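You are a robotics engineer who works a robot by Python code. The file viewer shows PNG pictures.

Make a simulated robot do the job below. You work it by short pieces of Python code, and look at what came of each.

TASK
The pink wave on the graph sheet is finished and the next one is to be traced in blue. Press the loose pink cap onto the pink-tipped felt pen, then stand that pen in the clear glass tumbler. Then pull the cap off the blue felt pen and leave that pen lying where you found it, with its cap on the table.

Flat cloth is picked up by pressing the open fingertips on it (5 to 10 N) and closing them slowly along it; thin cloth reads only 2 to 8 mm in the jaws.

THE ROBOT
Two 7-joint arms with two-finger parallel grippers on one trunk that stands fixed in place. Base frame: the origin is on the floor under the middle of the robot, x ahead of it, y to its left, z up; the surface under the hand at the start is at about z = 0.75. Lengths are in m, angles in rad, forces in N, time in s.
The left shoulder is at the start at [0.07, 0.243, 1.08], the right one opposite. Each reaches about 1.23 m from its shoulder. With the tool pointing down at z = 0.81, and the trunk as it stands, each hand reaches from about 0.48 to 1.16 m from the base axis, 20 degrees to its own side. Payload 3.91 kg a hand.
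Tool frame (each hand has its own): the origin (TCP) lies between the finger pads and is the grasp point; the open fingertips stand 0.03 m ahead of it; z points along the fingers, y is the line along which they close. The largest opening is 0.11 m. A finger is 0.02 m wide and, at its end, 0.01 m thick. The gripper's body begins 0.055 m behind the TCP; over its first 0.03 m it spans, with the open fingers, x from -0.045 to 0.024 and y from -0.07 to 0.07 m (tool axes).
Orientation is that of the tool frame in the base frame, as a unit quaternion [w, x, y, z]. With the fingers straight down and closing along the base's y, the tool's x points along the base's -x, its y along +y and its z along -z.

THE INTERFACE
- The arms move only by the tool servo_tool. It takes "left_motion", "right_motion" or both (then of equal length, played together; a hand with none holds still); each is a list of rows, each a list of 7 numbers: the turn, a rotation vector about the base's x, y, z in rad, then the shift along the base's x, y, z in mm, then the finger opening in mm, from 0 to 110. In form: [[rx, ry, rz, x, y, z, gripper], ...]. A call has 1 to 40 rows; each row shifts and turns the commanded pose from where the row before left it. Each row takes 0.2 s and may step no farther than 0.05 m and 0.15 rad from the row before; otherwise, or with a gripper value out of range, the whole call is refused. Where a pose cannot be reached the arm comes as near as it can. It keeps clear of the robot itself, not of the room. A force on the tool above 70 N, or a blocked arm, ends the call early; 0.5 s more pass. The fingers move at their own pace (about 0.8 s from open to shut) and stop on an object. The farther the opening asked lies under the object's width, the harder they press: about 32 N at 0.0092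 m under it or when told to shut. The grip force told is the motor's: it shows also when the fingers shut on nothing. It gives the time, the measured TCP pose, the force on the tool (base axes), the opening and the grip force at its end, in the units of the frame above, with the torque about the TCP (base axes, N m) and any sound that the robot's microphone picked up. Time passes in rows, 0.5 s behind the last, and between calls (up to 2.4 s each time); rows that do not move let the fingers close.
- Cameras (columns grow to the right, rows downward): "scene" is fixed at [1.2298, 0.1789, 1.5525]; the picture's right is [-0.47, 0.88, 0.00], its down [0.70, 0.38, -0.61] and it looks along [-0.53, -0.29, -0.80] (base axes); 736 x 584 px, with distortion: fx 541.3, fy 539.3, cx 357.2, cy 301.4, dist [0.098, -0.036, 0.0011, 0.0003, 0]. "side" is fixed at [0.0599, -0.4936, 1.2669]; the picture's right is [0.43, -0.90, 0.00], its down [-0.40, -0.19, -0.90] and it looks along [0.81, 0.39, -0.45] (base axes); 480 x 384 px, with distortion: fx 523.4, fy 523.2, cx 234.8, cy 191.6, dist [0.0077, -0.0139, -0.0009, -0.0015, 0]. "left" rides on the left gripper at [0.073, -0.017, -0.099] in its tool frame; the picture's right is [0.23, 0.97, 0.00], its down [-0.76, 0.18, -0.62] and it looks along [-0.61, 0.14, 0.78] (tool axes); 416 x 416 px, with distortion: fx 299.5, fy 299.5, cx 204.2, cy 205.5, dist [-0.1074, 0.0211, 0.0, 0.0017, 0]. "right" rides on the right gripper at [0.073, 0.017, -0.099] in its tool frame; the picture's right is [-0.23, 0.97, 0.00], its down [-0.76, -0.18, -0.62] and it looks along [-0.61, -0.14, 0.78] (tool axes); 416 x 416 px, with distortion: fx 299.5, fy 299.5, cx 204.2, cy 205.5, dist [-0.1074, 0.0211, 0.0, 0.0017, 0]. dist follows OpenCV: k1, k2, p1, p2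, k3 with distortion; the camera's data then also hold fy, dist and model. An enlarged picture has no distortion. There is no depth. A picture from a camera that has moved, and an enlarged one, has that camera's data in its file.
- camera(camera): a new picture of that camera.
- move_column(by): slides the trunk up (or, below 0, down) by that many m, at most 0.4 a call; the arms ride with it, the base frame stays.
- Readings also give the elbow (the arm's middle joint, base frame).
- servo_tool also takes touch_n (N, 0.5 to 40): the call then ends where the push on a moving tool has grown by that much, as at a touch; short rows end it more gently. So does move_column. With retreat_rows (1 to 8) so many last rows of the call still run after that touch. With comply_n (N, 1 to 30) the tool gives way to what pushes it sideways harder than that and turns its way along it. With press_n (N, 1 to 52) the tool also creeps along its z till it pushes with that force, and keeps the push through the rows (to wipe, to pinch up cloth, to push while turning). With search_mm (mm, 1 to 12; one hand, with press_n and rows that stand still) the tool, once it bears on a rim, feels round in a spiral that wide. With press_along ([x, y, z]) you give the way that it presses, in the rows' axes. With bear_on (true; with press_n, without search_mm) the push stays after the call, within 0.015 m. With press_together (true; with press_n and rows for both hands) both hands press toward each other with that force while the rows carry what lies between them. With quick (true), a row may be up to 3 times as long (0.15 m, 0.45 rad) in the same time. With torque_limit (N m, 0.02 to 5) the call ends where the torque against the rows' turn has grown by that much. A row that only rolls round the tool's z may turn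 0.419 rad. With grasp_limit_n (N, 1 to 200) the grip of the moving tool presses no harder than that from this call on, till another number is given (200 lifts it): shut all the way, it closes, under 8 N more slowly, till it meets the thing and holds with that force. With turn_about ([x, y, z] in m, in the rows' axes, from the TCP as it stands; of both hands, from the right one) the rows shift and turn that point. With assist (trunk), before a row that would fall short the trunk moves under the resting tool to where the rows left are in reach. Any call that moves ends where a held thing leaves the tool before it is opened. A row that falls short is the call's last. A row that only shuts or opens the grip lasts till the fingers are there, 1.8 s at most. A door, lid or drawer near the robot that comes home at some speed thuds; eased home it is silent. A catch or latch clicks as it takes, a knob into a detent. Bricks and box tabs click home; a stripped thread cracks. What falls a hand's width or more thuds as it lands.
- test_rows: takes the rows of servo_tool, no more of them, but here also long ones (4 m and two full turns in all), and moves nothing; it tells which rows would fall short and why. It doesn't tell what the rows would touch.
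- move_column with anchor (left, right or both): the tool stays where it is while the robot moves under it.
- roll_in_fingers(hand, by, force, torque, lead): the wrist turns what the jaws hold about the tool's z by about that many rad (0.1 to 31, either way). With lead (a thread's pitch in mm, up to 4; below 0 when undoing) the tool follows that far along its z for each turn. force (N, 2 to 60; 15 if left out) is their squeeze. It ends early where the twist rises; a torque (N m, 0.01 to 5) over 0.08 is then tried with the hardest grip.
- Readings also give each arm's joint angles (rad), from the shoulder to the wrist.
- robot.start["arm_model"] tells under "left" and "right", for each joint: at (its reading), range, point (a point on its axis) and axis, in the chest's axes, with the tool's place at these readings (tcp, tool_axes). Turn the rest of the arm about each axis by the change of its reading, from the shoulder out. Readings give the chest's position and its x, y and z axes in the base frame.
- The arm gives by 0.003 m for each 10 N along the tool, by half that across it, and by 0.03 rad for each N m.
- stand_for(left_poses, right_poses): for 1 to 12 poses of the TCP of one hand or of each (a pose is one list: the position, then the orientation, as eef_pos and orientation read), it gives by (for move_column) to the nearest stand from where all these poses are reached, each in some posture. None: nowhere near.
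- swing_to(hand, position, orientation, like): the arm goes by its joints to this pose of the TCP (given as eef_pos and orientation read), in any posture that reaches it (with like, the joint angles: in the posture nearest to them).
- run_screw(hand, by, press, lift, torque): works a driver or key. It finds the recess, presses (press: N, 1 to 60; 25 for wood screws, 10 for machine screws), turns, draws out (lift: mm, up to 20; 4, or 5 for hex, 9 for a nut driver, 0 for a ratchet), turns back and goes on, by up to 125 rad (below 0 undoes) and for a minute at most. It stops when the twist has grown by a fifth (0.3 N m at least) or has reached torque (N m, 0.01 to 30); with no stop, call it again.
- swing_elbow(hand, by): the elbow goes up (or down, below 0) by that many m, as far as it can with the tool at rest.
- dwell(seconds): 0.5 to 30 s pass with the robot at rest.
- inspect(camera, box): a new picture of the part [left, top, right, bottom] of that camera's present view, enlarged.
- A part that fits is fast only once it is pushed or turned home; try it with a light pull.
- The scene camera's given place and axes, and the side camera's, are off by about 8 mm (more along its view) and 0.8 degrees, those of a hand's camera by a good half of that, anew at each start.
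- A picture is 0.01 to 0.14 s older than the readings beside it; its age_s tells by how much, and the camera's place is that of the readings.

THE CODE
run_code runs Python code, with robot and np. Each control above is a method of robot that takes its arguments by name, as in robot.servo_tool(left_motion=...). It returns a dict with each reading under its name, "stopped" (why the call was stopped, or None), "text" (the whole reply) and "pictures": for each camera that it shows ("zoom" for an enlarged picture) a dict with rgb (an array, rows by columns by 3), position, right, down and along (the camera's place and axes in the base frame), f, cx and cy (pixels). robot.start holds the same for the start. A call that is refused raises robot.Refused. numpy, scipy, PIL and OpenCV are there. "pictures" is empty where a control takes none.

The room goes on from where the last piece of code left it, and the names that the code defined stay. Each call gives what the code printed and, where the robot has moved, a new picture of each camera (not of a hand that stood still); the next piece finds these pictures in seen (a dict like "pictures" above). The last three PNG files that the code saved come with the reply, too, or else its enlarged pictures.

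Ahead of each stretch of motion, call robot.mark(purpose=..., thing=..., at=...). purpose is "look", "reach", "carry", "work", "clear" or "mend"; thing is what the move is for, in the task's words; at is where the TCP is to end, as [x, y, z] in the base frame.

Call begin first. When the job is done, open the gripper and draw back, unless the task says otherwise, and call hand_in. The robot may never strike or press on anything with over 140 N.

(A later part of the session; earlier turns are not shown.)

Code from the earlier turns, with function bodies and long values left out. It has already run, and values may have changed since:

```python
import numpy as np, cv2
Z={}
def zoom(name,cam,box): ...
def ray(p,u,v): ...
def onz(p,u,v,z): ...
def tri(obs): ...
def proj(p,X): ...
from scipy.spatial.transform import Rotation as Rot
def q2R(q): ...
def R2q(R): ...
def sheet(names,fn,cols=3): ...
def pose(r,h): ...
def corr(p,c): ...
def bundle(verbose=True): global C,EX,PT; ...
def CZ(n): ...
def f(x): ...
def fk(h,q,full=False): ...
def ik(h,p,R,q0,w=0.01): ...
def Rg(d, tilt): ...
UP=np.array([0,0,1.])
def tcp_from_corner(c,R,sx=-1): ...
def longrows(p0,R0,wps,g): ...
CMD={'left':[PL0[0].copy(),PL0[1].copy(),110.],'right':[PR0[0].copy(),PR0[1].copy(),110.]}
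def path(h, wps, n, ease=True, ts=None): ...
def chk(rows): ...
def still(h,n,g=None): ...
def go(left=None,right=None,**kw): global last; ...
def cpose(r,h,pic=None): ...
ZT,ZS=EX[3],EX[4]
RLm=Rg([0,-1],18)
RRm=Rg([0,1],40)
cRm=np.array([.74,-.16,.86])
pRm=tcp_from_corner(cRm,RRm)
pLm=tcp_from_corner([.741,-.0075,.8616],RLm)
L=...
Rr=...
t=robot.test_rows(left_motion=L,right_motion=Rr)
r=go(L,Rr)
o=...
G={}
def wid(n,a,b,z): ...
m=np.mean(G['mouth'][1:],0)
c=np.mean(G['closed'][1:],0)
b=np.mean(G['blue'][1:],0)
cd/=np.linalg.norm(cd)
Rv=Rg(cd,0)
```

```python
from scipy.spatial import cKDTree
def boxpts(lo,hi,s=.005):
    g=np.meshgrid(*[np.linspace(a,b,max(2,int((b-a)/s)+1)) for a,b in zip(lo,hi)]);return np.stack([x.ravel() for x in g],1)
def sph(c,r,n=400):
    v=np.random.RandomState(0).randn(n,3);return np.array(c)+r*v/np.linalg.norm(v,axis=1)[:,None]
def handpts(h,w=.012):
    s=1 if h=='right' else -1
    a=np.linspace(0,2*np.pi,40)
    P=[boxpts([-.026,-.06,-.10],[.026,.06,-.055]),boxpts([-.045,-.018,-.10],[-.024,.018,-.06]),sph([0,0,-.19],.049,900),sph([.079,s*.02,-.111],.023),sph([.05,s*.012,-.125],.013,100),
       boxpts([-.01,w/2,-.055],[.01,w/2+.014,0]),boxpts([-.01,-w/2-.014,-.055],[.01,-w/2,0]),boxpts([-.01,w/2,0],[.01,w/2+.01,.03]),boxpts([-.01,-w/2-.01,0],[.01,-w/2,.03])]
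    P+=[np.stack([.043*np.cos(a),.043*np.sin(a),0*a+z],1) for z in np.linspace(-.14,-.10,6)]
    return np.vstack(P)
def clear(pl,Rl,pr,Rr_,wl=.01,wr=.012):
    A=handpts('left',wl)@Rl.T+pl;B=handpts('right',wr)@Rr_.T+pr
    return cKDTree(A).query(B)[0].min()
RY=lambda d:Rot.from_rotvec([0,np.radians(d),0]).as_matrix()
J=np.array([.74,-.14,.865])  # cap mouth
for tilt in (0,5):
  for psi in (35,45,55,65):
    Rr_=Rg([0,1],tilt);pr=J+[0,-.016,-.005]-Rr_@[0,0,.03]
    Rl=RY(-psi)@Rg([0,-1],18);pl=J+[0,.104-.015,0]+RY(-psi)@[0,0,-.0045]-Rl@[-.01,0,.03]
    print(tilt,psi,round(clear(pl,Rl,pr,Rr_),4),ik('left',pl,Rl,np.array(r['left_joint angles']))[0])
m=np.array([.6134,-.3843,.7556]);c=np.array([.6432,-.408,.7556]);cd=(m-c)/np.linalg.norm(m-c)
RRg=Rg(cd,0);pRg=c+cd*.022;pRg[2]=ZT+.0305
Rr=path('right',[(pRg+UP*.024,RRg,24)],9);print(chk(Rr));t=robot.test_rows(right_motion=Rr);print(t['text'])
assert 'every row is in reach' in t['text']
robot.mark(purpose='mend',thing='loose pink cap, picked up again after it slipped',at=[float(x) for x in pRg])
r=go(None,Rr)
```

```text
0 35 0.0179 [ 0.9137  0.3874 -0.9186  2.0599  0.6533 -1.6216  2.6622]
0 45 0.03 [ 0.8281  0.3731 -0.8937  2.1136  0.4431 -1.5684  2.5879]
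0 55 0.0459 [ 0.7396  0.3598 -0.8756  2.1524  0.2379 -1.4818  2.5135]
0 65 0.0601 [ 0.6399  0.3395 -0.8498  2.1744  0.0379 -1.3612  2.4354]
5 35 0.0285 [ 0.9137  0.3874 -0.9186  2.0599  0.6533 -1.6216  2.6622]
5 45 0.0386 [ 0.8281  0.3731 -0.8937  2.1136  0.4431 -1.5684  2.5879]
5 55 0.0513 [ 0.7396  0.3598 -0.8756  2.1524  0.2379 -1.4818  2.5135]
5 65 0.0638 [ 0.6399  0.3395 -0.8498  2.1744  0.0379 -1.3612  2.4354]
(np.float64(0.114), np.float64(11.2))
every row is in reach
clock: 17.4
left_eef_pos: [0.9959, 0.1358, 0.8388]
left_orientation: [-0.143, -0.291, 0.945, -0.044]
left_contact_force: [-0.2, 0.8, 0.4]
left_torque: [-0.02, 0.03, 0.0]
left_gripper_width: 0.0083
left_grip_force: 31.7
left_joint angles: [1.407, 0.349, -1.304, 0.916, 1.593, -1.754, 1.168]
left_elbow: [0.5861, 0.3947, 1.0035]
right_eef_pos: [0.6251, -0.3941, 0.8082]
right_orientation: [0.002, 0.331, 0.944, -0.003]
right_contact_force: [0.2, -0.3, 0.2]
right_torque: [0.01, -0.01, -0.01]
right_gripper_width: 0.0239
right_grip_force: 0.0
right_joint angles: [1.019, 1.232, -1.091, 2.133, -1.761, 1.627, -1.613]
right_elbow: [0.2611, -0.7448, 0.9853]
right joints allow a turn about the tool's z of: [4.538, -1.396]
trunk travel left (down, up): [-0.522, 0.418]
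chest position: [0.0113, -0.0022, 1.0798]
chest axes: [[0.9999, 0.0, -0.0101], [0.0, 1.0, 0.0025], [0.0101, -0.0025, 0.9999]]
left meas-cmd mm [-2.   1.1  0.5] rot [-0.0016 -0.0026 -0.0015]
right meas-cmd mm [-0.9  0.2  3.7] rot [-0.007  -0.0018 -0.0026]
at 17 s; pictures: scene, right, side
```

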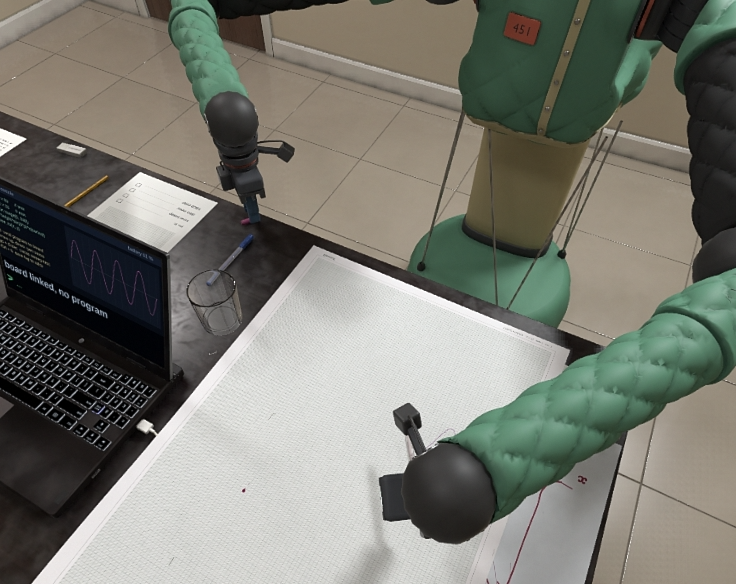

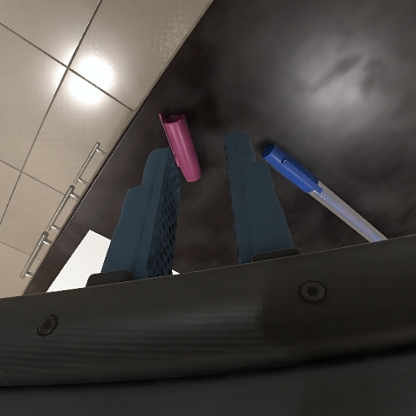

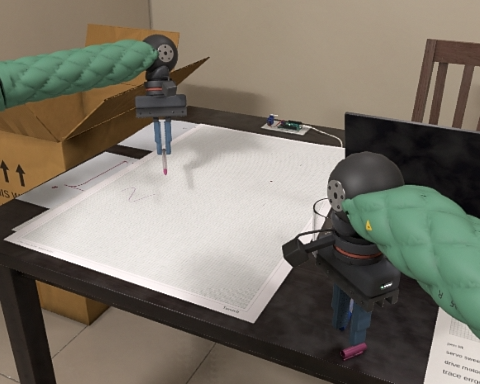

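```python
Z['R5']=seen['right'];Z['D5']=seen['side'];r5=r
zoom('r12','right',[140,100,270,230]);zoom('d17','side',[315,305,395,369]);zoom('s12','scene',[200,185,290,257])
Z['R5b']=robot.camera(camera='right')['pictures']['right']
def pinkc(im,box):
    a=im[box[1]:box[3],box[0]:box[2]].astype(int);m=(a[...,0]-a[...,1]>35)&(a[...,2]>a[...,1]);v,u=np.nonzero(m);return u.mean()+box[0],v.mean()+box[1],len(u)
print(pinkc(Z['R5']['rgb'],[140,90,230,200]),pinkc(Z['R5b']['rgb'],[140,90,230,200]))
sheet(['r12','d17'],'a.png',3);sheet(['s12'],'c.png')
```

```text
(np.float64(182.154984423676), np.float64(148.38395638629282), 1284) (np.float64(182.2227342549923), np.float64(148.36559139784947), 1302)
at 17 s; pictures: a.png, c.png
```

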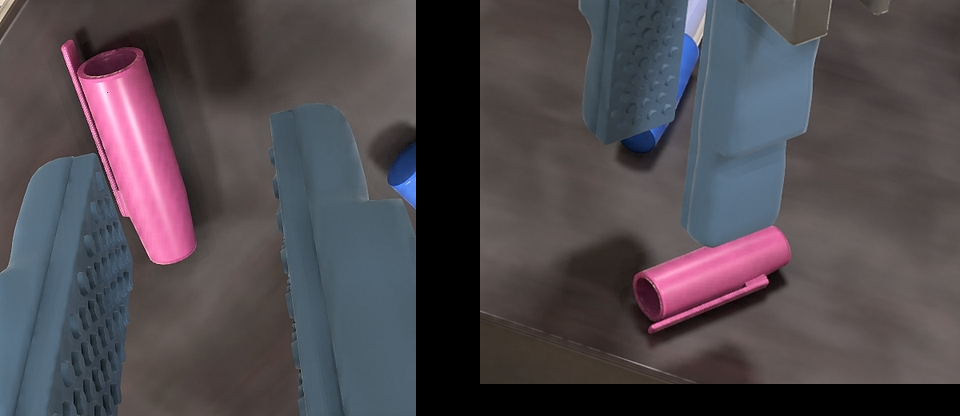

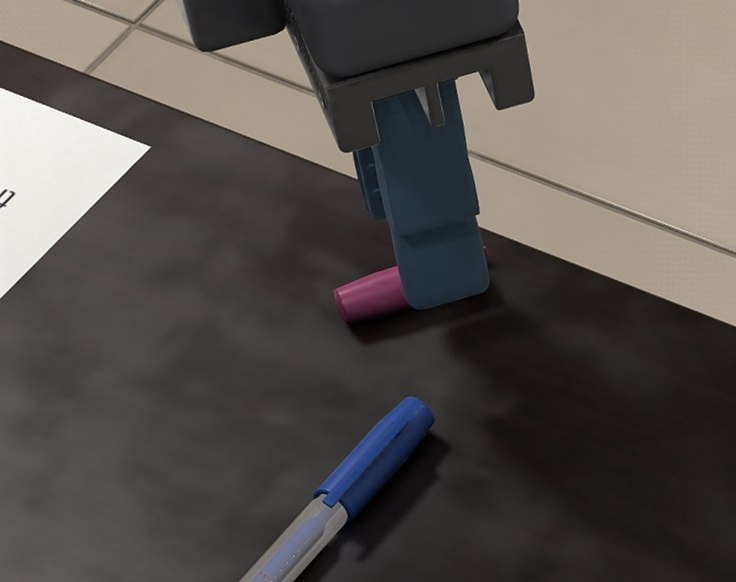

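```python
m,e1=tri([(CZ('r12'),112,63),(CZ('d17'),168,295)]);k,e2=tri([(CZ('r12'),68,45),(CZ('d17'),171,329)]);print(m,e1,k,e2)
c1=onz(CZ('r12'),173,248,.7555);c2=onz(CZ('d17'),301,245,.7555);c3=onz(CZ('s12'),341,306,.7555);print(c1,c2,c3)
m1=onz(CZ('r12'),112,63,.7555);m2=onz(CZ('d17'),168,295,.7555);print(m1,m2)
cd=(m1-c1)/np.linalg.norm(m1-c1);print(cd,np.linalg.norm(m1-c1),'clip tip',Rg(cd,0).T@(k-m))
cR5=cpose(r5,'right',Z['R5']);print(cR5[0],pose(r5,'right')[0])
for n in ('d17','s12','r12'):
    print(n,[(sx,sy,proj(CZ(n),cR5[0]+cR5[1]@np.array([sx*.0097,sy*(.012+.0006),.0295])).round(0)) for sx in (1,-1) for sy in (1,-1)])
zoom('r13','right',[150,102,205,157]);zoom('d18','side',[335,340,375,372]);sheet(['r13','d18'],'a.png')
```

```text
[ 0.6059 -0.3936  0.7565] [0.3, 0.3] [ 0.5991 -0.3965  0.7536] [0.3, 0.3]
[ 0.6353 -0.4168  0.7555] [ 0.6358 -0.4167  0.7555] [ 0.6355 -0.416   0.7555]
[ 0.6063 -0.3942  0.7555] [ 0.6068 -0.3932  0.7555]
[-0.7895  0.6138  0.    ] 0.036737212943685954 clip tip [ 0.0036 -0.0065  0.0029]
[ 0.6233 -0.3931  0.8084] [ 0.6251 -0.3941  0.8082]
d17 [(1, 1, array([129., 148.])), (1, -1, array([196., 218.])), (-1, 1, array([199., 123.])), (-1, -1, array([267., 191.]))]
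s12 [(1, 1, array([479., 260.])), (1, -1, array([450., 195.])), (-1, 1, array([404., 282.])), (-1, -1, array([376., 217.]))]
r12 [(1, 1, array([270., 111.])), (1, -1, array([ 98., 150.])), (-1, 1, array([294., 226.])), (-1, -1, array([136., 259.]))]
at 17 s; pictures: a.png
```

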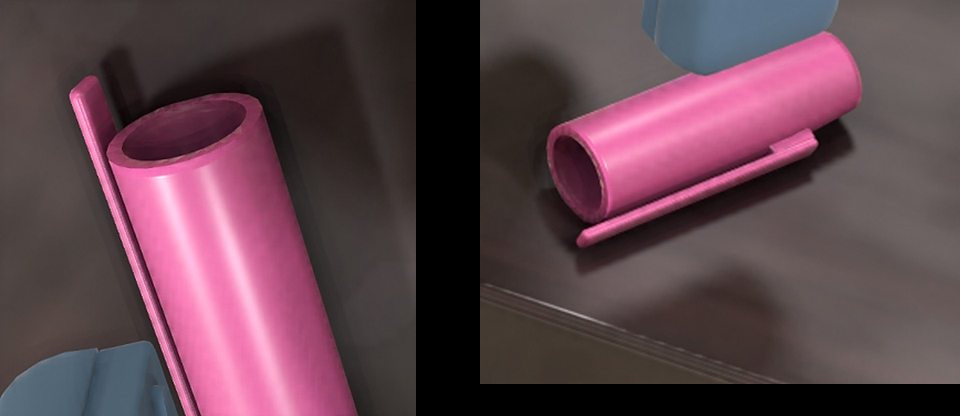

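```python
CMD['right'][0]=np.array([cR5[0][0],cR5[0][1],.8088]);CMD['right'][1]=cR5[1]
RRg=Rg(cd,0);pRg=c1+cd*.0215-RRg[:,1]*.001;pRg[2]=.7800
print((pRg-CMD['right'][0])*1000)
Rr=path('right',[(pRg+UP*.014,RRg,24),(pRg,RRg,24)],7)
robot.mark(purpose='mend',thing='loose pink cap, picked up again after it slipped',at=[float(x) for x in pRg])
r=go(None,Rr,touch_n=3)
```

```text
[ -5.6424 -11.2895 -28.8   ]
clock: 19.9
left_eef_pos: [0.9959, 0.1358, 0.8388]
left_orientation: [-0.143, -0.291, 0.945, -0.044]
left_contact_force: [-0.4, 0.1, 0.6]
left_torque: [0.01, -0.01, 0.02]
left_gripper_width: 0.0083
left_grip_force: 32.1
left_joint angles: [1.407, 0.351, -1.304, 0.916, 1.593, -1.754, 1.168]
left_elbow: [0.5861, 0.3947, 1.0035]
right_eef_pos: [0.62, -0.4047, 0.7796]
right_orientation: [-0.002, 0.324, 0.946, -0.001]
right_contact_force: [0.1, 0.5, 0.1]
right_torque: [0.0, 0.05, -0.01]
right_gripper_width: 0.0239
right_grip_force: 0.0
right_joint angles: [0.977, 1.253, -1.103, 2.124, -1.778, 1.574, -1.655]
right_elbow: [0.2459, -0.745, 0.9823]
right joints allow a turn about the tool's z of: [4.712, -1.222]
trunk travel left (down, up): [-0.525, 0.415]
chest position: [0.0112, -0.0023, 1.0798]
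chest axes: [[0.9999, 0.0, -0.01], [0.0, 1.0, 0.0026], [0.01, -0.0026, 0.9999]]
stopped in row 7 (right hand): the force on the tool changed by as much as was asked; the commanded pose now lies on the row's line, as far along as the tool got
left meas-cmd mm [-2.   1.1  0.5] rot [-0.0016 -0.0026 -0.0015]
right meas-cmd mm [ 2.3 -0.3 -0.4] rot [-0.0006  0.0044  0.0009]
at 20 s; pictures: scene, right, side
```

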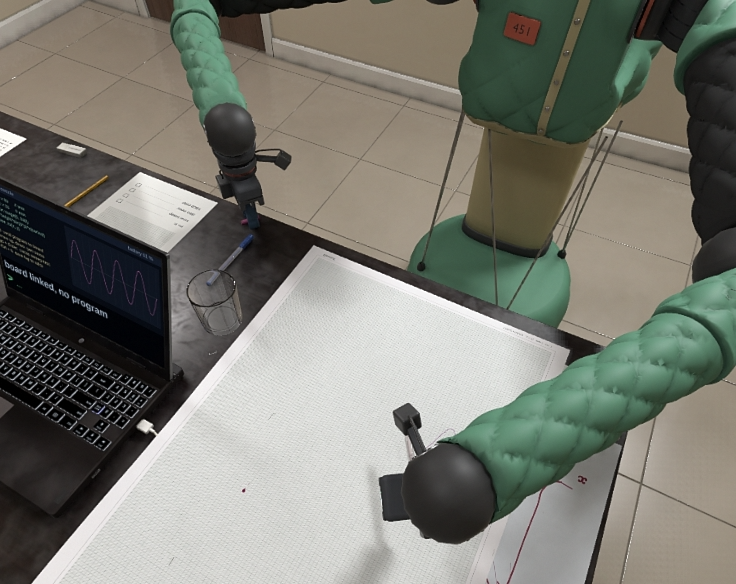

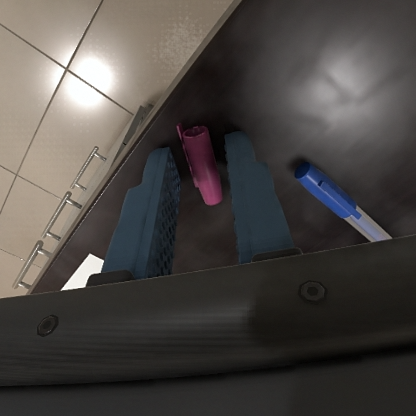

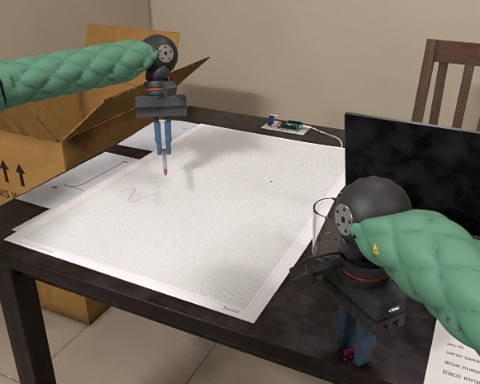

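```python
Z['R6']=seen['right'];r6=r
zoom('r14','right',[150,112,260,222]);zoom('d19','side',[325,325,385,373]);zoom('s13','scene',[220,198,280,246])
sheet(['r14','d19'],'a.png');sheet(['s13'],'c.png')
```

```text
at 20 s; pictures: a.png, c.png
```

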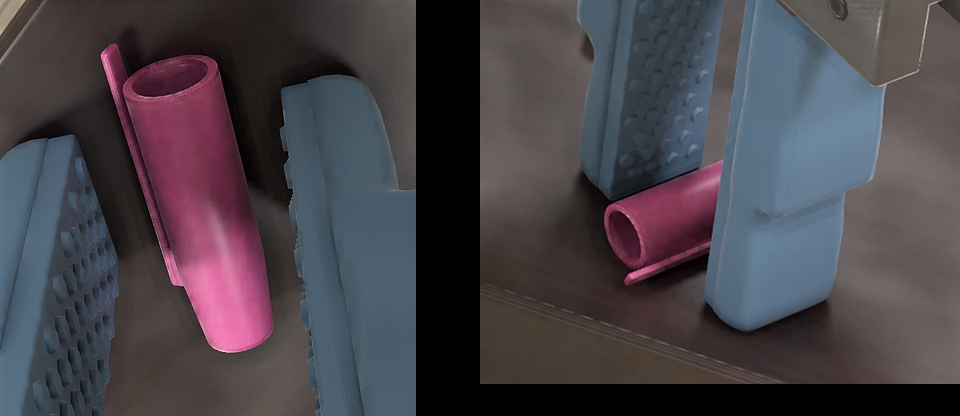

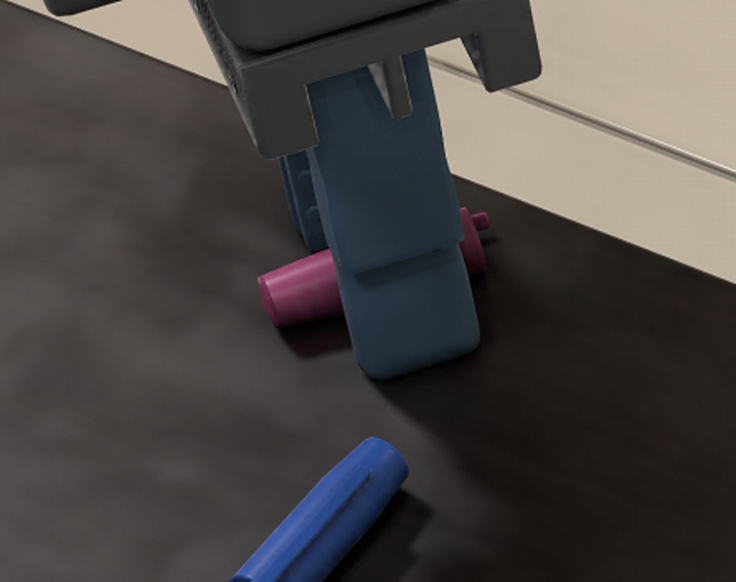

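```python
robot.mark(purpose='mend',thing='loose pink cap, picked up again after it slipped',at=[float(x) for x in pRg])
r=go(None,still('right',1,0),grasp_limit_n=11)
zoom('r15','right',[150,112,260,222]);zoom('d20','side',[325,325,385,373]);zoom('s14','scene',[220,198,280,246])
sheet(['r15','d20'],'a.png');sheet(['s14'],'c.png')
```

```text
clock: 21.4
left_eef_pos: [0.9955, 0.1362, 0.839]
left_orientation: [-0.143, -0.291, 0.945, -0.044]
left_contact_force: [0.8, 0.5, 0.4]
left_mean force: [0.08, 0.09, -0.08]
left_torque: [0.0, -0.03, -0.02]
left_gripper_width: 0.0083
left_grip_force: 31.6
left_joint angles: [1.405, 0.351, -1.304, 0.918, 1.593, -1.754, 1.168]
left_elbow: [0.5831, 0.3964, 1.0074]
right_eef_pos: [0.6196, -0.405, 0.7794]
right_orientation: [-0.001, 0.324, 0.946, -0.001]
right_contact_force: [-0.7, -0.1, 1.8]
right_mean force: [0.15, 0.17, 1.96]
right_torque: [-0.01, -0.01, 0.0]
right_gripper_width: 0.0122
right_grip_force: 11.2
right_joint angles: [0.976, 1.253, -1.103, 2.124, -1.78, 1.573, -1.656]
right_elbow: [0.246, -0.7444, 0.9842]
right joints allow a turn about the tool's z of: [4.712, -1.222]
trunk travel left (down, up): [-0.525, 0.415]
chest position: [0.011, -0.0021, 1.0799]
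chest axes: [[1.0, 0.0, -0.0098], [0.0, 1.0, 0.0024], [0.0098, -0.0024, 0.9999]]
left meas-cmd mm [-2.4  1.5  0.7] rot [-0.0016 -0.0026 -0.0015]
right meas-cmd mm [ 1.9 -0.6 -0.6] rot [-0.0012  0.0025  0.0009]
at 21 s; pictures: scene, right, side, a.png, c.png
```

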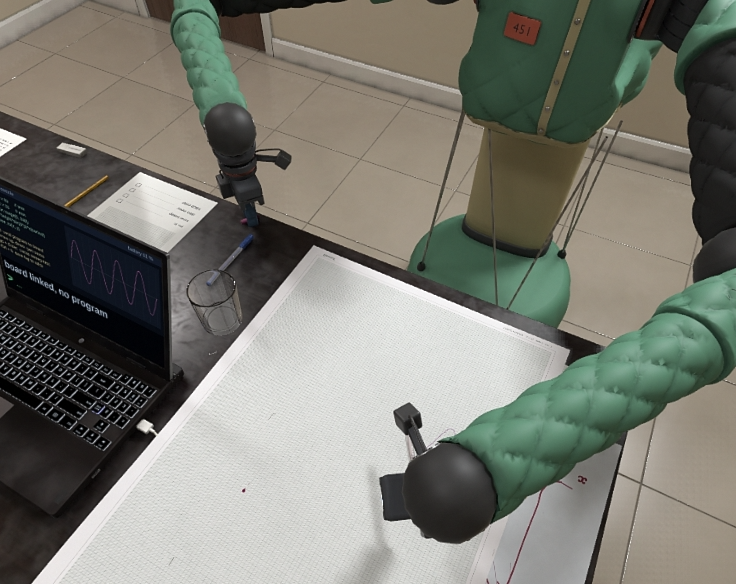

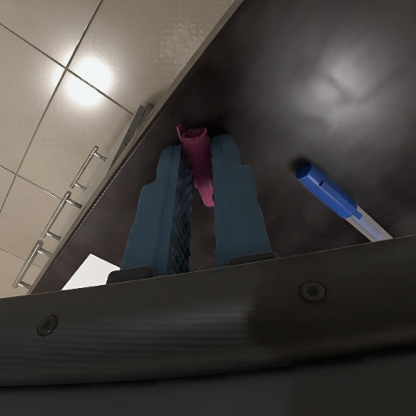

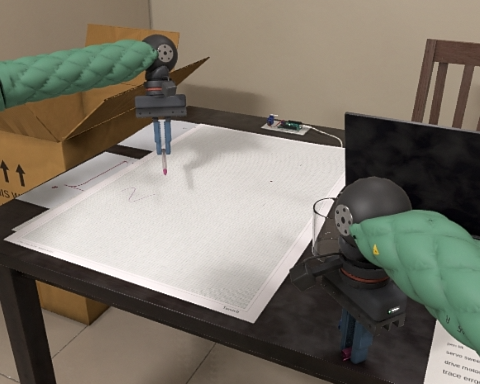

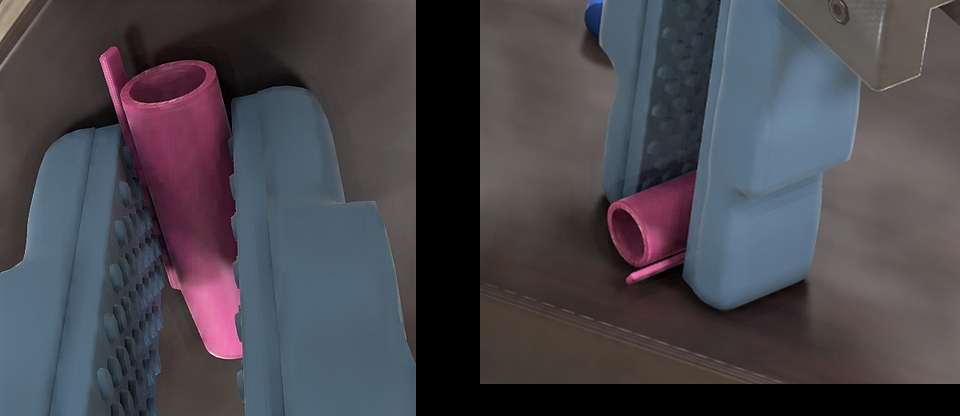

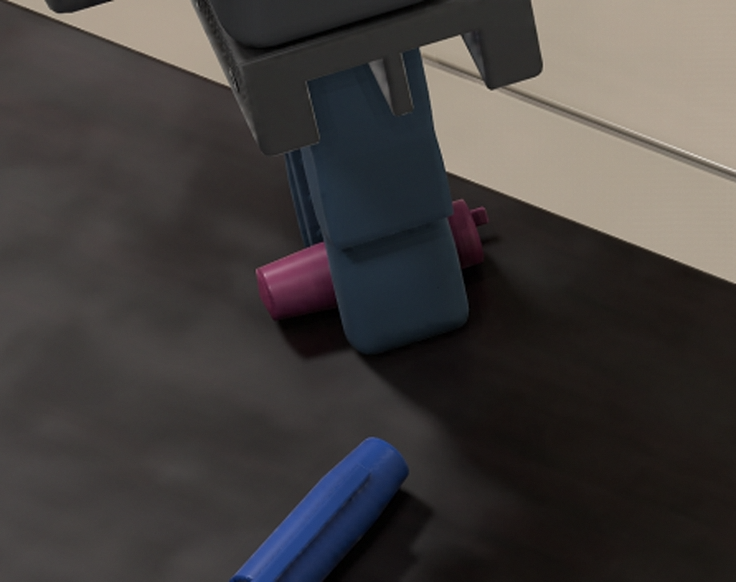

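```python
CMD['right'][0]=np.array([.6188,-.4047,.7797]);CMD['left'][0]=np.array([.9965,.1355,.8386]);CMD['left'][1]=pose(r,'left')[1]
J=np.array([.74,-.14,.83])
MO=np.array([.0165,.0008,.024]);TIP=np.array([.1072,0,.0639])
RRm=Rg([0,1],0);pRm=J-RRm@MO
RLm=RY(-45)@Rg([0,-1],18);pLm=J+[0,.014,0]-RLm@TIP
print(pRm,pLm)
p0,R0=CMD['right'][0],CMD['right'][1]
Rr=path('right',[(p0+[.002,.002,.012],R0,0),(p0+[.018,.035,.032],Rg([-.7,.7],0),0),(pRm+[-.006,-.03,-.002],RRm,0),(pRm,RRm,0)],20,ts=[.09,.25,.88,1])
L=path('left',[(pLm+[.02,.025,.002],RY(-43)@Rg([-.08,-1],18),0),(pLm,RLm,0)],20,ts=[.88,1])
print(chk(L),chk(Rr));t=robot.test_rows(left_motion=L,right_motion=Rr);print(t['text'])
assert 'every row is in reach' in t['text']
robot.mark(purpose='carry',thing='pink-tipped felt pen and pink cap, into line with each other',at=[float(x) for x in pRm])
r=go(L,Rr)
```

```text
[ 0.7392 -0.1565  0.854 ] [ 0.7205 -0.0043  0.8495]
(np.float64(0.081), np.float64(22.6)) (np.float64(0.077), np.float64(22.8))
every row is in reach
clock: 26.0
left_eef_pos: [0.7183, -0.0041, 0.8488]
left_orientation: [0.168, -0.601, 0.689, -0.369]
left_contact_force: [-0.2, -0.4, 0.0]
left_torque: [0.02, -0.01, 0.0]
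left_gripper_width: 0.0083
left_grip_force: 31.9
left_joint angles: [0.976, 0.597, -1.121, 2.169, 0.524, -1.389, 2.779]
left_elbow: [0.4647, 0.5181, 0.8333]
right_eef_pos: [0.74, -0.1558, 0.8555]
right_orientation: [0.0, 0.706, 0.709, 0.0]
right_contact_force: [0.5, 0.1, -0.3]
right_torque: [-0.02, 0.03, 0.0]
right_gripper_width: 0.0122
right_grip_force: 10.4
right_joint angles: [1.257, 0.733, -1.223, 1.902, -1.761, 1.765, -0.466]
right_elbow: [0.4778, -0.5802, 0.9635]
left joints allow a turn about the tool's z of: [6.283, -1.047]
right joints allow a turn about the tool's z of: [3.491, -2.443]
trunk travel left (down, up): [-0.525, 0.415]
chest position: [0.0108, 0.0001, 1.0806]
chest axes: [[1.0, 0.0001, -0.0096], [-0.0001, 1.0, 0.0007], [0.0096, -0.0007, 1.0]]
left meas-cmd mm [-2.2  0.2 -0.7] rot [ 0.0059 -0.0044 -0.002 ]
right meas-cmd mm [0.8 0.7 1.5] rot [0.     0.     0.0042]
at 26 s; pictures: scene, right, left, side
```

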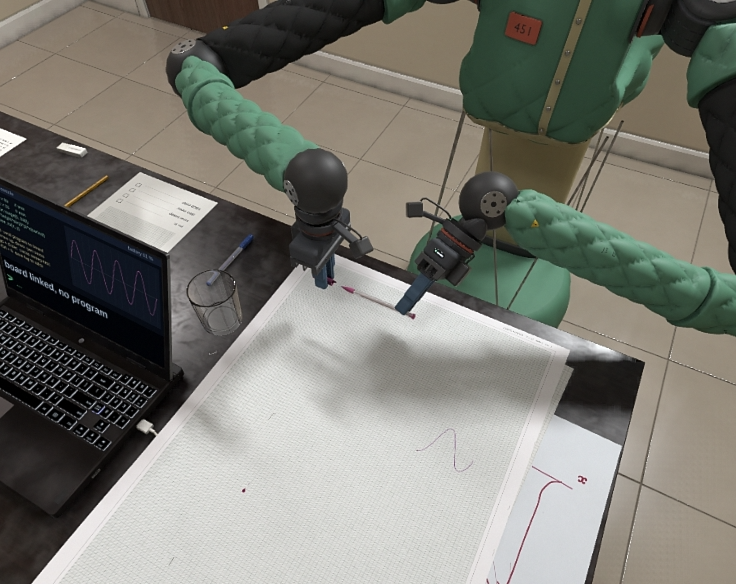

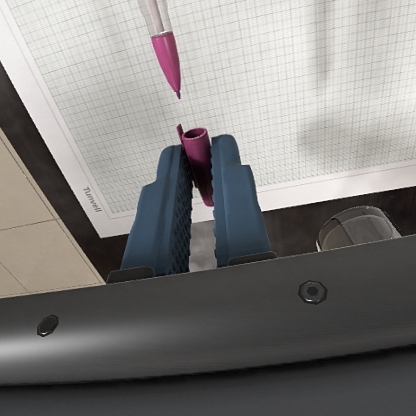

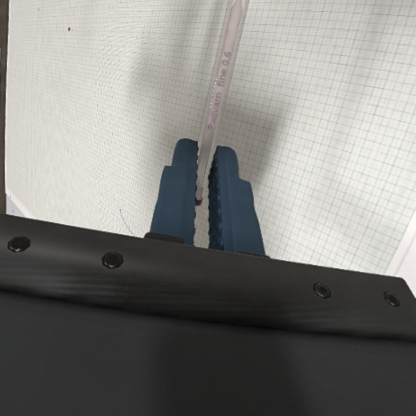

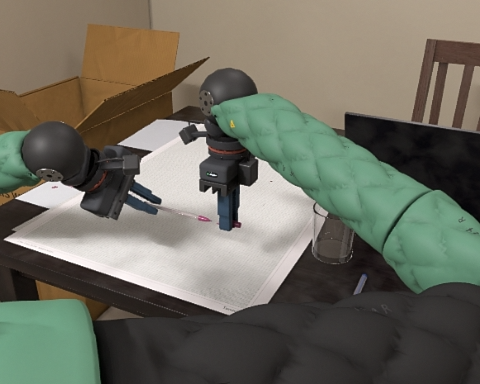

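```python
r7=r;Z['R7']=seen['right']
zoom('r16','right',[125,20,255,150]);zoom('r17','right',[140,100,260,220]);zoom('d21','side',[165,185,245,249]);zoom('s15','scene',[305,250,425,345])
zoom('s16','scene',[310,260,370,308]);zoom('d22','side',[130,170,250,266])
sheet(['r16','r17'],'a.png');sheet(['d21','d22'],'b.png');sheet(['s15','s16'],'c.png')
```

```text
at 26 s; pictures: a.png, b.png, c.png
```

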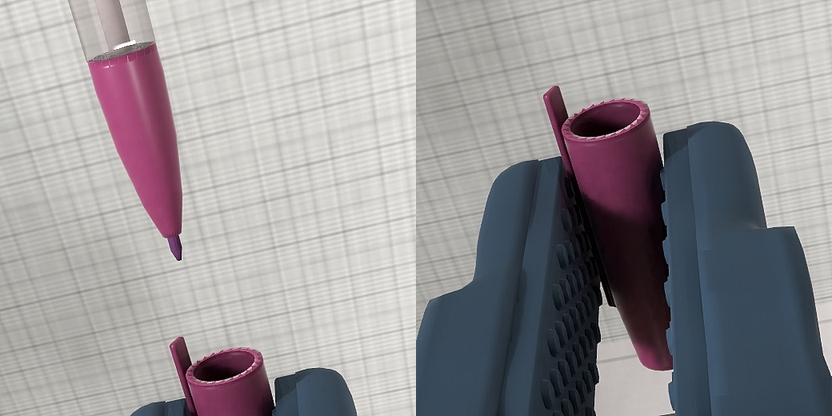

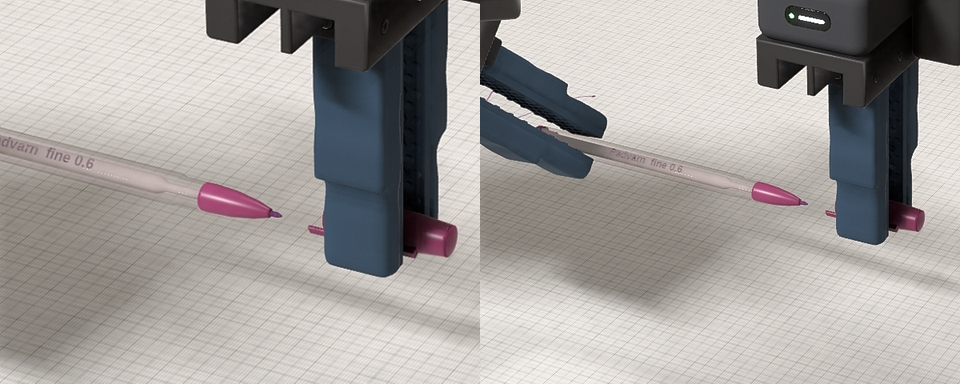

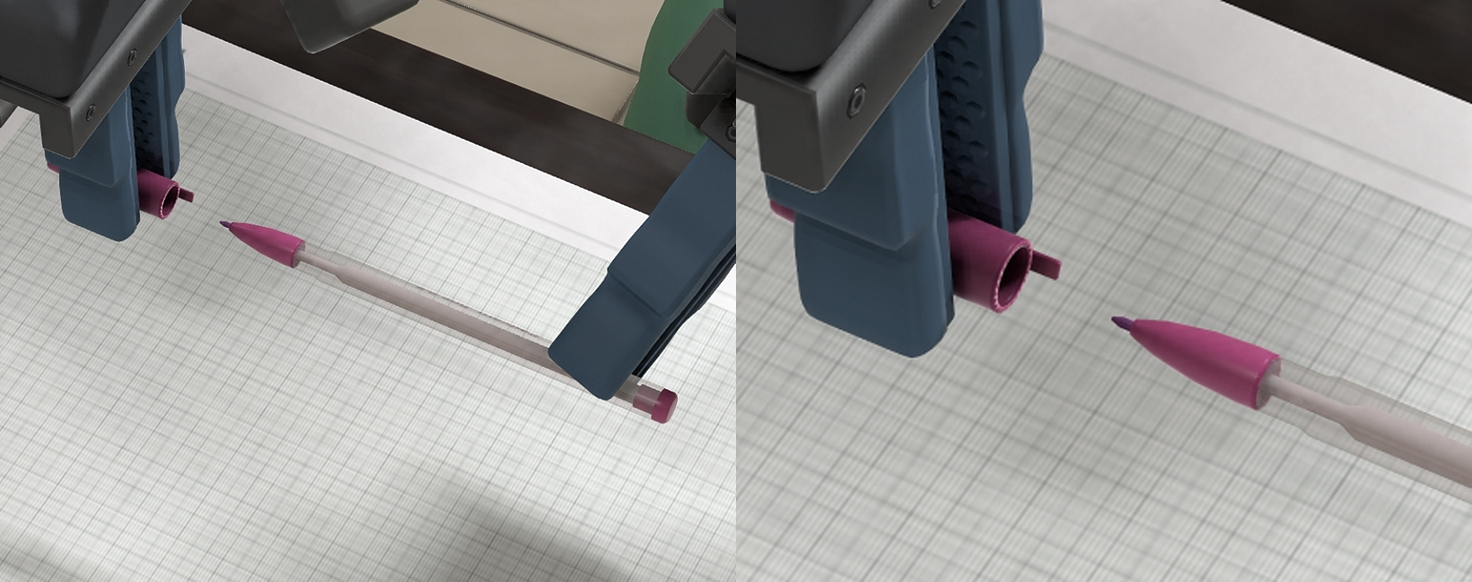

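```python
O={'tip':[('r16',179,260),('d21',283,215.5),('s16',376,319.5)],
'cone':[('r16',121.5,53),('d21',201,195),('s16',532,383)],
'mouth':[('r16',224.5,367),('s16',277.5,275.5)],
'clip':[('r16',176,339),('d21',309,229),('s16',323,270)],
'rear':[('s15',668,408),('d22',59,131)],
'closed':[('r17',243,356),('d21',451,241)]}
def solve(O):
    out={}
    for k,v in O.items():
        X,e=tri([(CZ(n),u,w) for n,u,w in v]);out[k]=X;print(k,X,e)
    return out
T=solve(O)
# remove the hand camera's small pose error, using the points that all three cameras see
off=np.mean([tri([(CZ(n),u,w) for n,u,w in O[k][1:]])[0]-onz(CZ('r16'),*O[k][0][1:],tri([(CZ(n),u,w) for n,u,w in O[k][1:]])[0][2]) for k in ('tip','cone','clip')],0);print(off)
def CZo(n):
    p=CZ(n)
    if n[0]=='r': p['position']=p['position']+off
    return p
T={k:tri([(CZo(n),u,w) for n,u,w in v]) for k,v in O.items()}
for k in T: print(k,*T[k])
T={k:v[0] for k,v in T.items()}
u=lambda v:v/np.linalg.norm(v)
print('pen',u(T['tip']-T['rear']),u(T['tip']-T['cone']),np.linalg.norm(T['tip']-T['rear']),np.linalg.norm(T['tip']-T['cone']),'cap',u(T['closed']-T['mouth']),np.linalg.norm(T['closed']-T['mouth']))
```

```text
tip [ 0.737  -0.1249  0.8283] [1.5, 0.9, 0.9]
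cone [ 0.737  -0.0996  0.8288] [1.1, 0.5, 1.1]
mouth [ 0.7378 -0.1406  0.8285] [0.1, 0.1]
clip [ 0.7332 -0.1353  0.8287] [1.2, 0.6, 0.7]
rear [0.7397 0.0123 0.8307] [0.1, 0.1]
closed [ 0.7374 -0.1766  0.833 ] [1.1, 1.1]
[ 0.0022 -0.0003  0.    ]
tip [ 0.738  -0.1248  0.8283] [0.3, 0.3, 0.1]
cone [ 0.738  -0.0995  0.8288] [0.4, 0.7, 0.3]
mouth [ 0.7405 -0.139   0.8325] [0.0, 0.0]
clip [ 0.7342 -0.1353  0.8287] [0.2, 0.1, 0.2]
rear [0.7397 0.0123 0.8307] [0.1, 0.1]
closed [ 0.7391 -0.1765  0.8325] [0.4, 0.4]
pen [-0.0118 -0.9998 -0.0175] [ 0.0021 -0.9998 -0.0192] 0.13715199420316565 0.025289106909207913 cap [-0.0363 -0.9993 -0.0002] 0.03750096066614266
at 26 s; pictures: none, as the robot has not moved
```

```python
p0,R0=CMD['right'][0].copy(),CMD['right'][1]
Rr=path('right',[(p0+[-.0026,.009,-.0040],R0,0),(p0+[-.0025,.021,-.0038],R0,0)],6)
robot.mark(purpose='work',thing='pink cap, pressed onto the pink-tipped felt pen',at=[float(x) for x in p0+[-.0025,.048,-.0035]])
r=go(None,Rr,touch_n=3)
zoom('r18','right',[140,50,250,160]);zoom('d23','side',[165,185,245,249]);zoom('s17','scene',[318,262,378,310])
sheet(['r18','d23'],'a.png');sheet(['s17'],'c.png')
```

```text
clock: 27.6
left_eef_pos: [0.7183, -0.004, 0.8489]
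left_orientation: [0.168, -0.601, 0.689, -0.369]
left_contact_force: [0.4, -0.3, -0.3]
left_torque: [-0.01, 0.0, -0.01]
left_gripper_width: 0.0083
left_grip_force: 31.8
left_joint angles: [0.976, 0.597, -1.121, 2.169, 0.525, -1.388, 2.779]
left_elbow: [0.4647, 0.5181, 0.8333]
right_eef_pos: [0.7366, -0.1342, 0.8509]
right_orientation: [0.0, 0.706, 0.709, 0.0]
right_contact_force: [0.3, 0.7, -0.2]
right_torque: [-0.03, 0.03, 0.0]
right_gripper_width: 0.0122
right_grip_force: 10.7
right_joint angles: [1.255, 0.7, -1.232, 1.899, -1.77, 1.766, -0.438]
right_elbow: [0.4899, -0.5654, 0.9604]
right joints allow a turn about the tool's z of: [3.491, -2.443]
trunk travel left (down, up): [-0.525, 0.415]
chest position: [0.0109, 0.0003, 1.0806]
chest axes: [[1.0, -0.0001, -0.0097], [0.0001, 1.0, 0.0005], [0.0097, -0.0005, 1.0]]
left meas-cmd mm [-2.2  0.3 -0.6] rot [ 0.0059 -0.0044 -0.002 ]
right meas-cmd mm [-0.1  1.3  0.7] rot [0.     0.     0.0042]
at 28 s; pictures: scene, right, side, a.png, c.png
```

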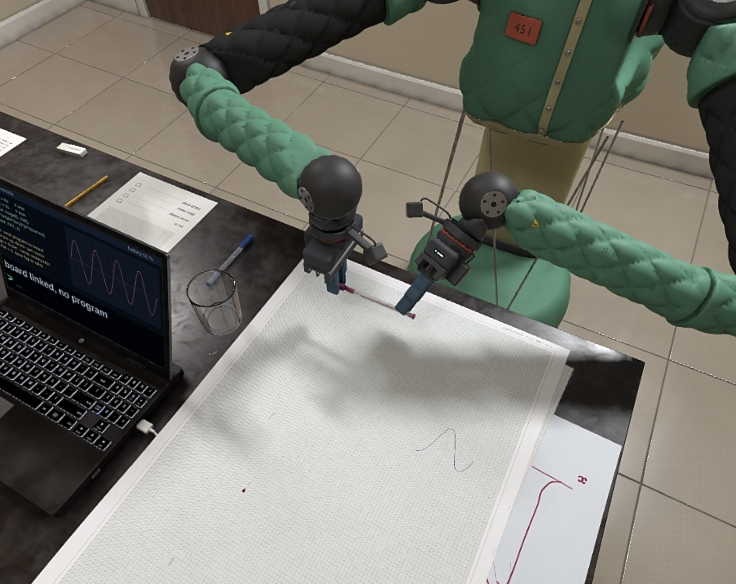

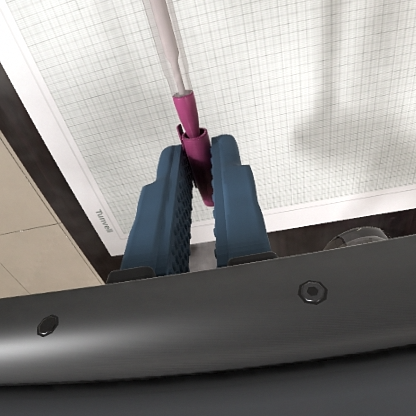

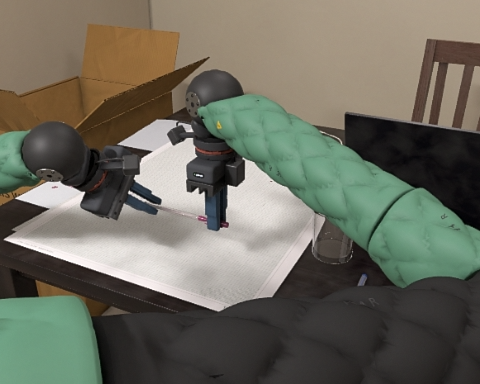

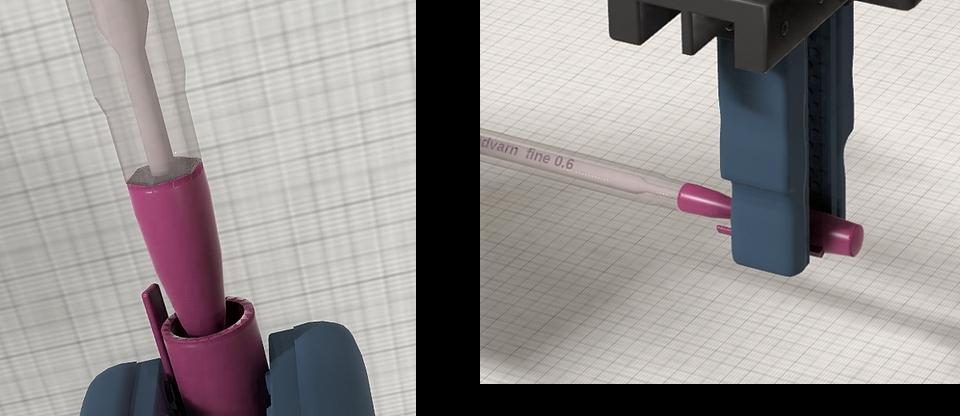

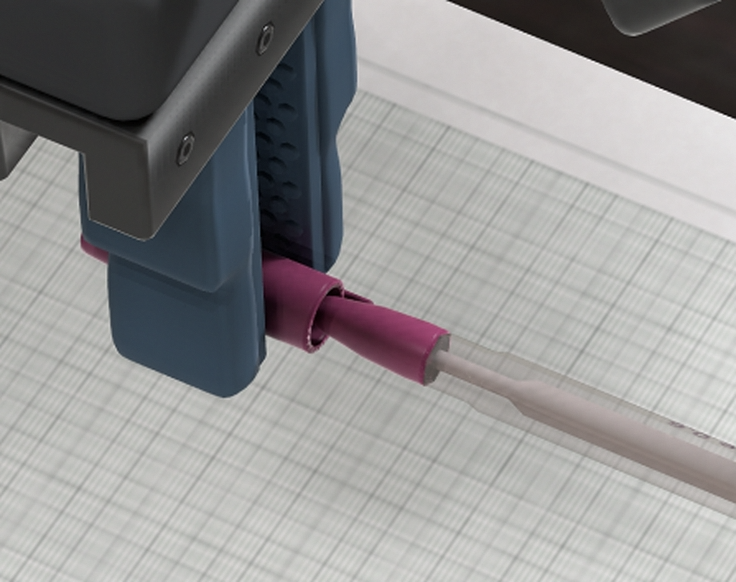

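```python
p0,R0=CMD['right'][0].copy(),CMD['right'][1]
Rr=path('right',[(p0+[-.0005,.008,.0004],R0,0),(p0+[-.0003,.026,.0006],R0,0)],10)
robot.mark(purpose='work',thing='pink cap, pressed onto the pink-tipped felt pen',at=[float(x) for x in p0+[-.0003,.027,.0006]])
r=go(None,Rr,touch_n=5)
zoom('r19','right',[140,80,250,190]);zoom('d24','side',[155,185,235,249]);zoom('s18','scene',[330,268,390,316])
sheet(['r19','d24'],'a.png');sheet(['s18'],'c.png')
```

```text
clock: 29.4
left_eef_pos: [0.7175, -0.002, 0.8474]
left_orientation: [0.167, -0.601, 0.689, -0.368]
left_contact_force: [-0.6, 0.1, -0.3]
left_torque: [-0.03, 0.01, 0.0]
left_gripper_width: 0.0083
left_grip_force: 31.5
left_joint angles: [0.974, 0.6, -1.121, 2.171, 0.525, -1.388, 2.777]
left_elbow: [0.4636, 0.5209, 0.8315]
right_eef_pos: [0.7362, -0.1231, 0.8507]
right_orientation: [0.0, 0.706, 0.709, 0.0]
right_contact_force: [-0.1, -0.2, 0.0]
right_torque: [-0.02, -0.01, 0.0]
right_gripper_width: 0.0122
right_grip_force: 11.2
right_joint angles: [1.257, 0.684, -1.234, 1.897, -1.772, 1.768, -0.424]
right_elbow: [0.4942, -0.5569, 0.9547]
right joints allow a turn about the tool's z of: [3.491, -2.443]
trunk travel left (down, up): [-0.526, 0.414]
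chest position: [0.0109, 0.0003, 1.0806]
chest axes: [[1.0, 0.0, -0.0097], [0.0, 1.0, 0.0005], [0.0097, -0.0005, 1.0]]
stopped in row 6 (right hand): the force on the tool changed by as much as was asked; the commanded pose now lies on the row's line, as far along as the tool got
left meas-cmd mm [-3.   2.3 -2.1] rot [ 0.006  -0.0018 -0.0024]
right meas-cmd mm [ -0.2 -13.6  -0.1] rot [0.     0.     0.0042]
at 29 s; pictures: scene, right, side, a.png, c.png
```

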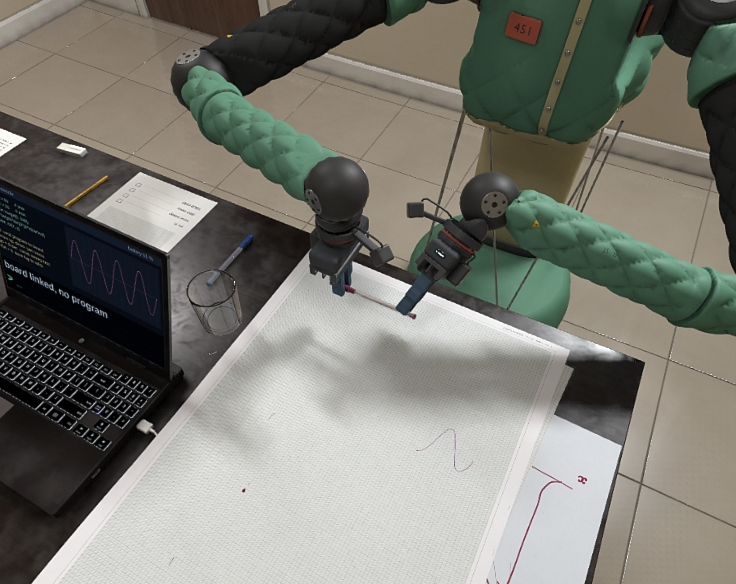

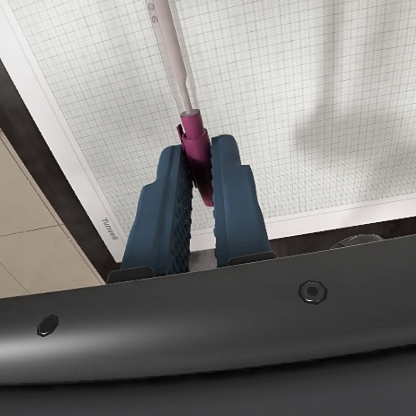

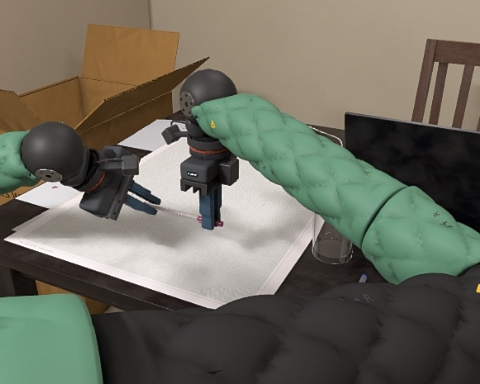

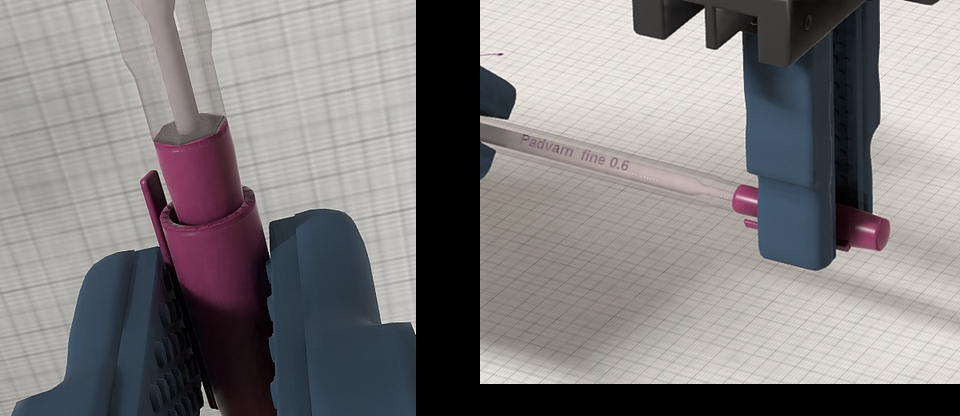

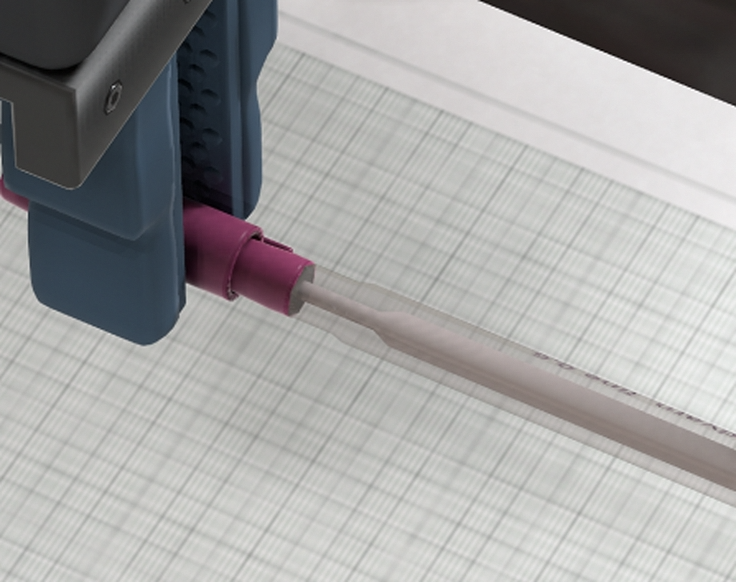

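```python
r8_=r
zoom('r20','right',[170,105,220,155]);zoom('s19','scene',[340,281,366,302]);zoom('d25','side',[188,206,228,238])
sheet(['r20','d25'],'a.png');sheet(['s19'],'c.png')
O={'cone':[('r19',190,130),('d24',256,197),('s18',302,288)],'clip':[('r19',148,174),('d24',266,222),('s18',292,252)],'mouth':[('r19',208.5,207),('s18',245.5,264)]}
off=np.mean([tri([(CZ(n),u_,w) for n,u_,w in O[k][1:]])[0]-onz(CZ('r19'),*O[k][0][1:],tri([(CZ(n),u_,w) for n,u_,w in O[k][1:]])[0][2]) for k in ('cone','clip')],0);print(off)
for k,v in O.items(): print(k,*tri([(CZo(n),u_,w) for n,u_,w in v]))
```

```text
[ 0.     -0.0002  0.    ]
cone [ 0.7371 -0.0982  0.8283] [0.3, 0.5, 0.4]
clip [ 0.7305 -0.104   0.825 ] [0.3, 0.5, 0.3]
mouth [ 0.7367 -0.1079  0.8274] [0.2, 0.2]
at 29 s; pictures: a.png, c.png
```

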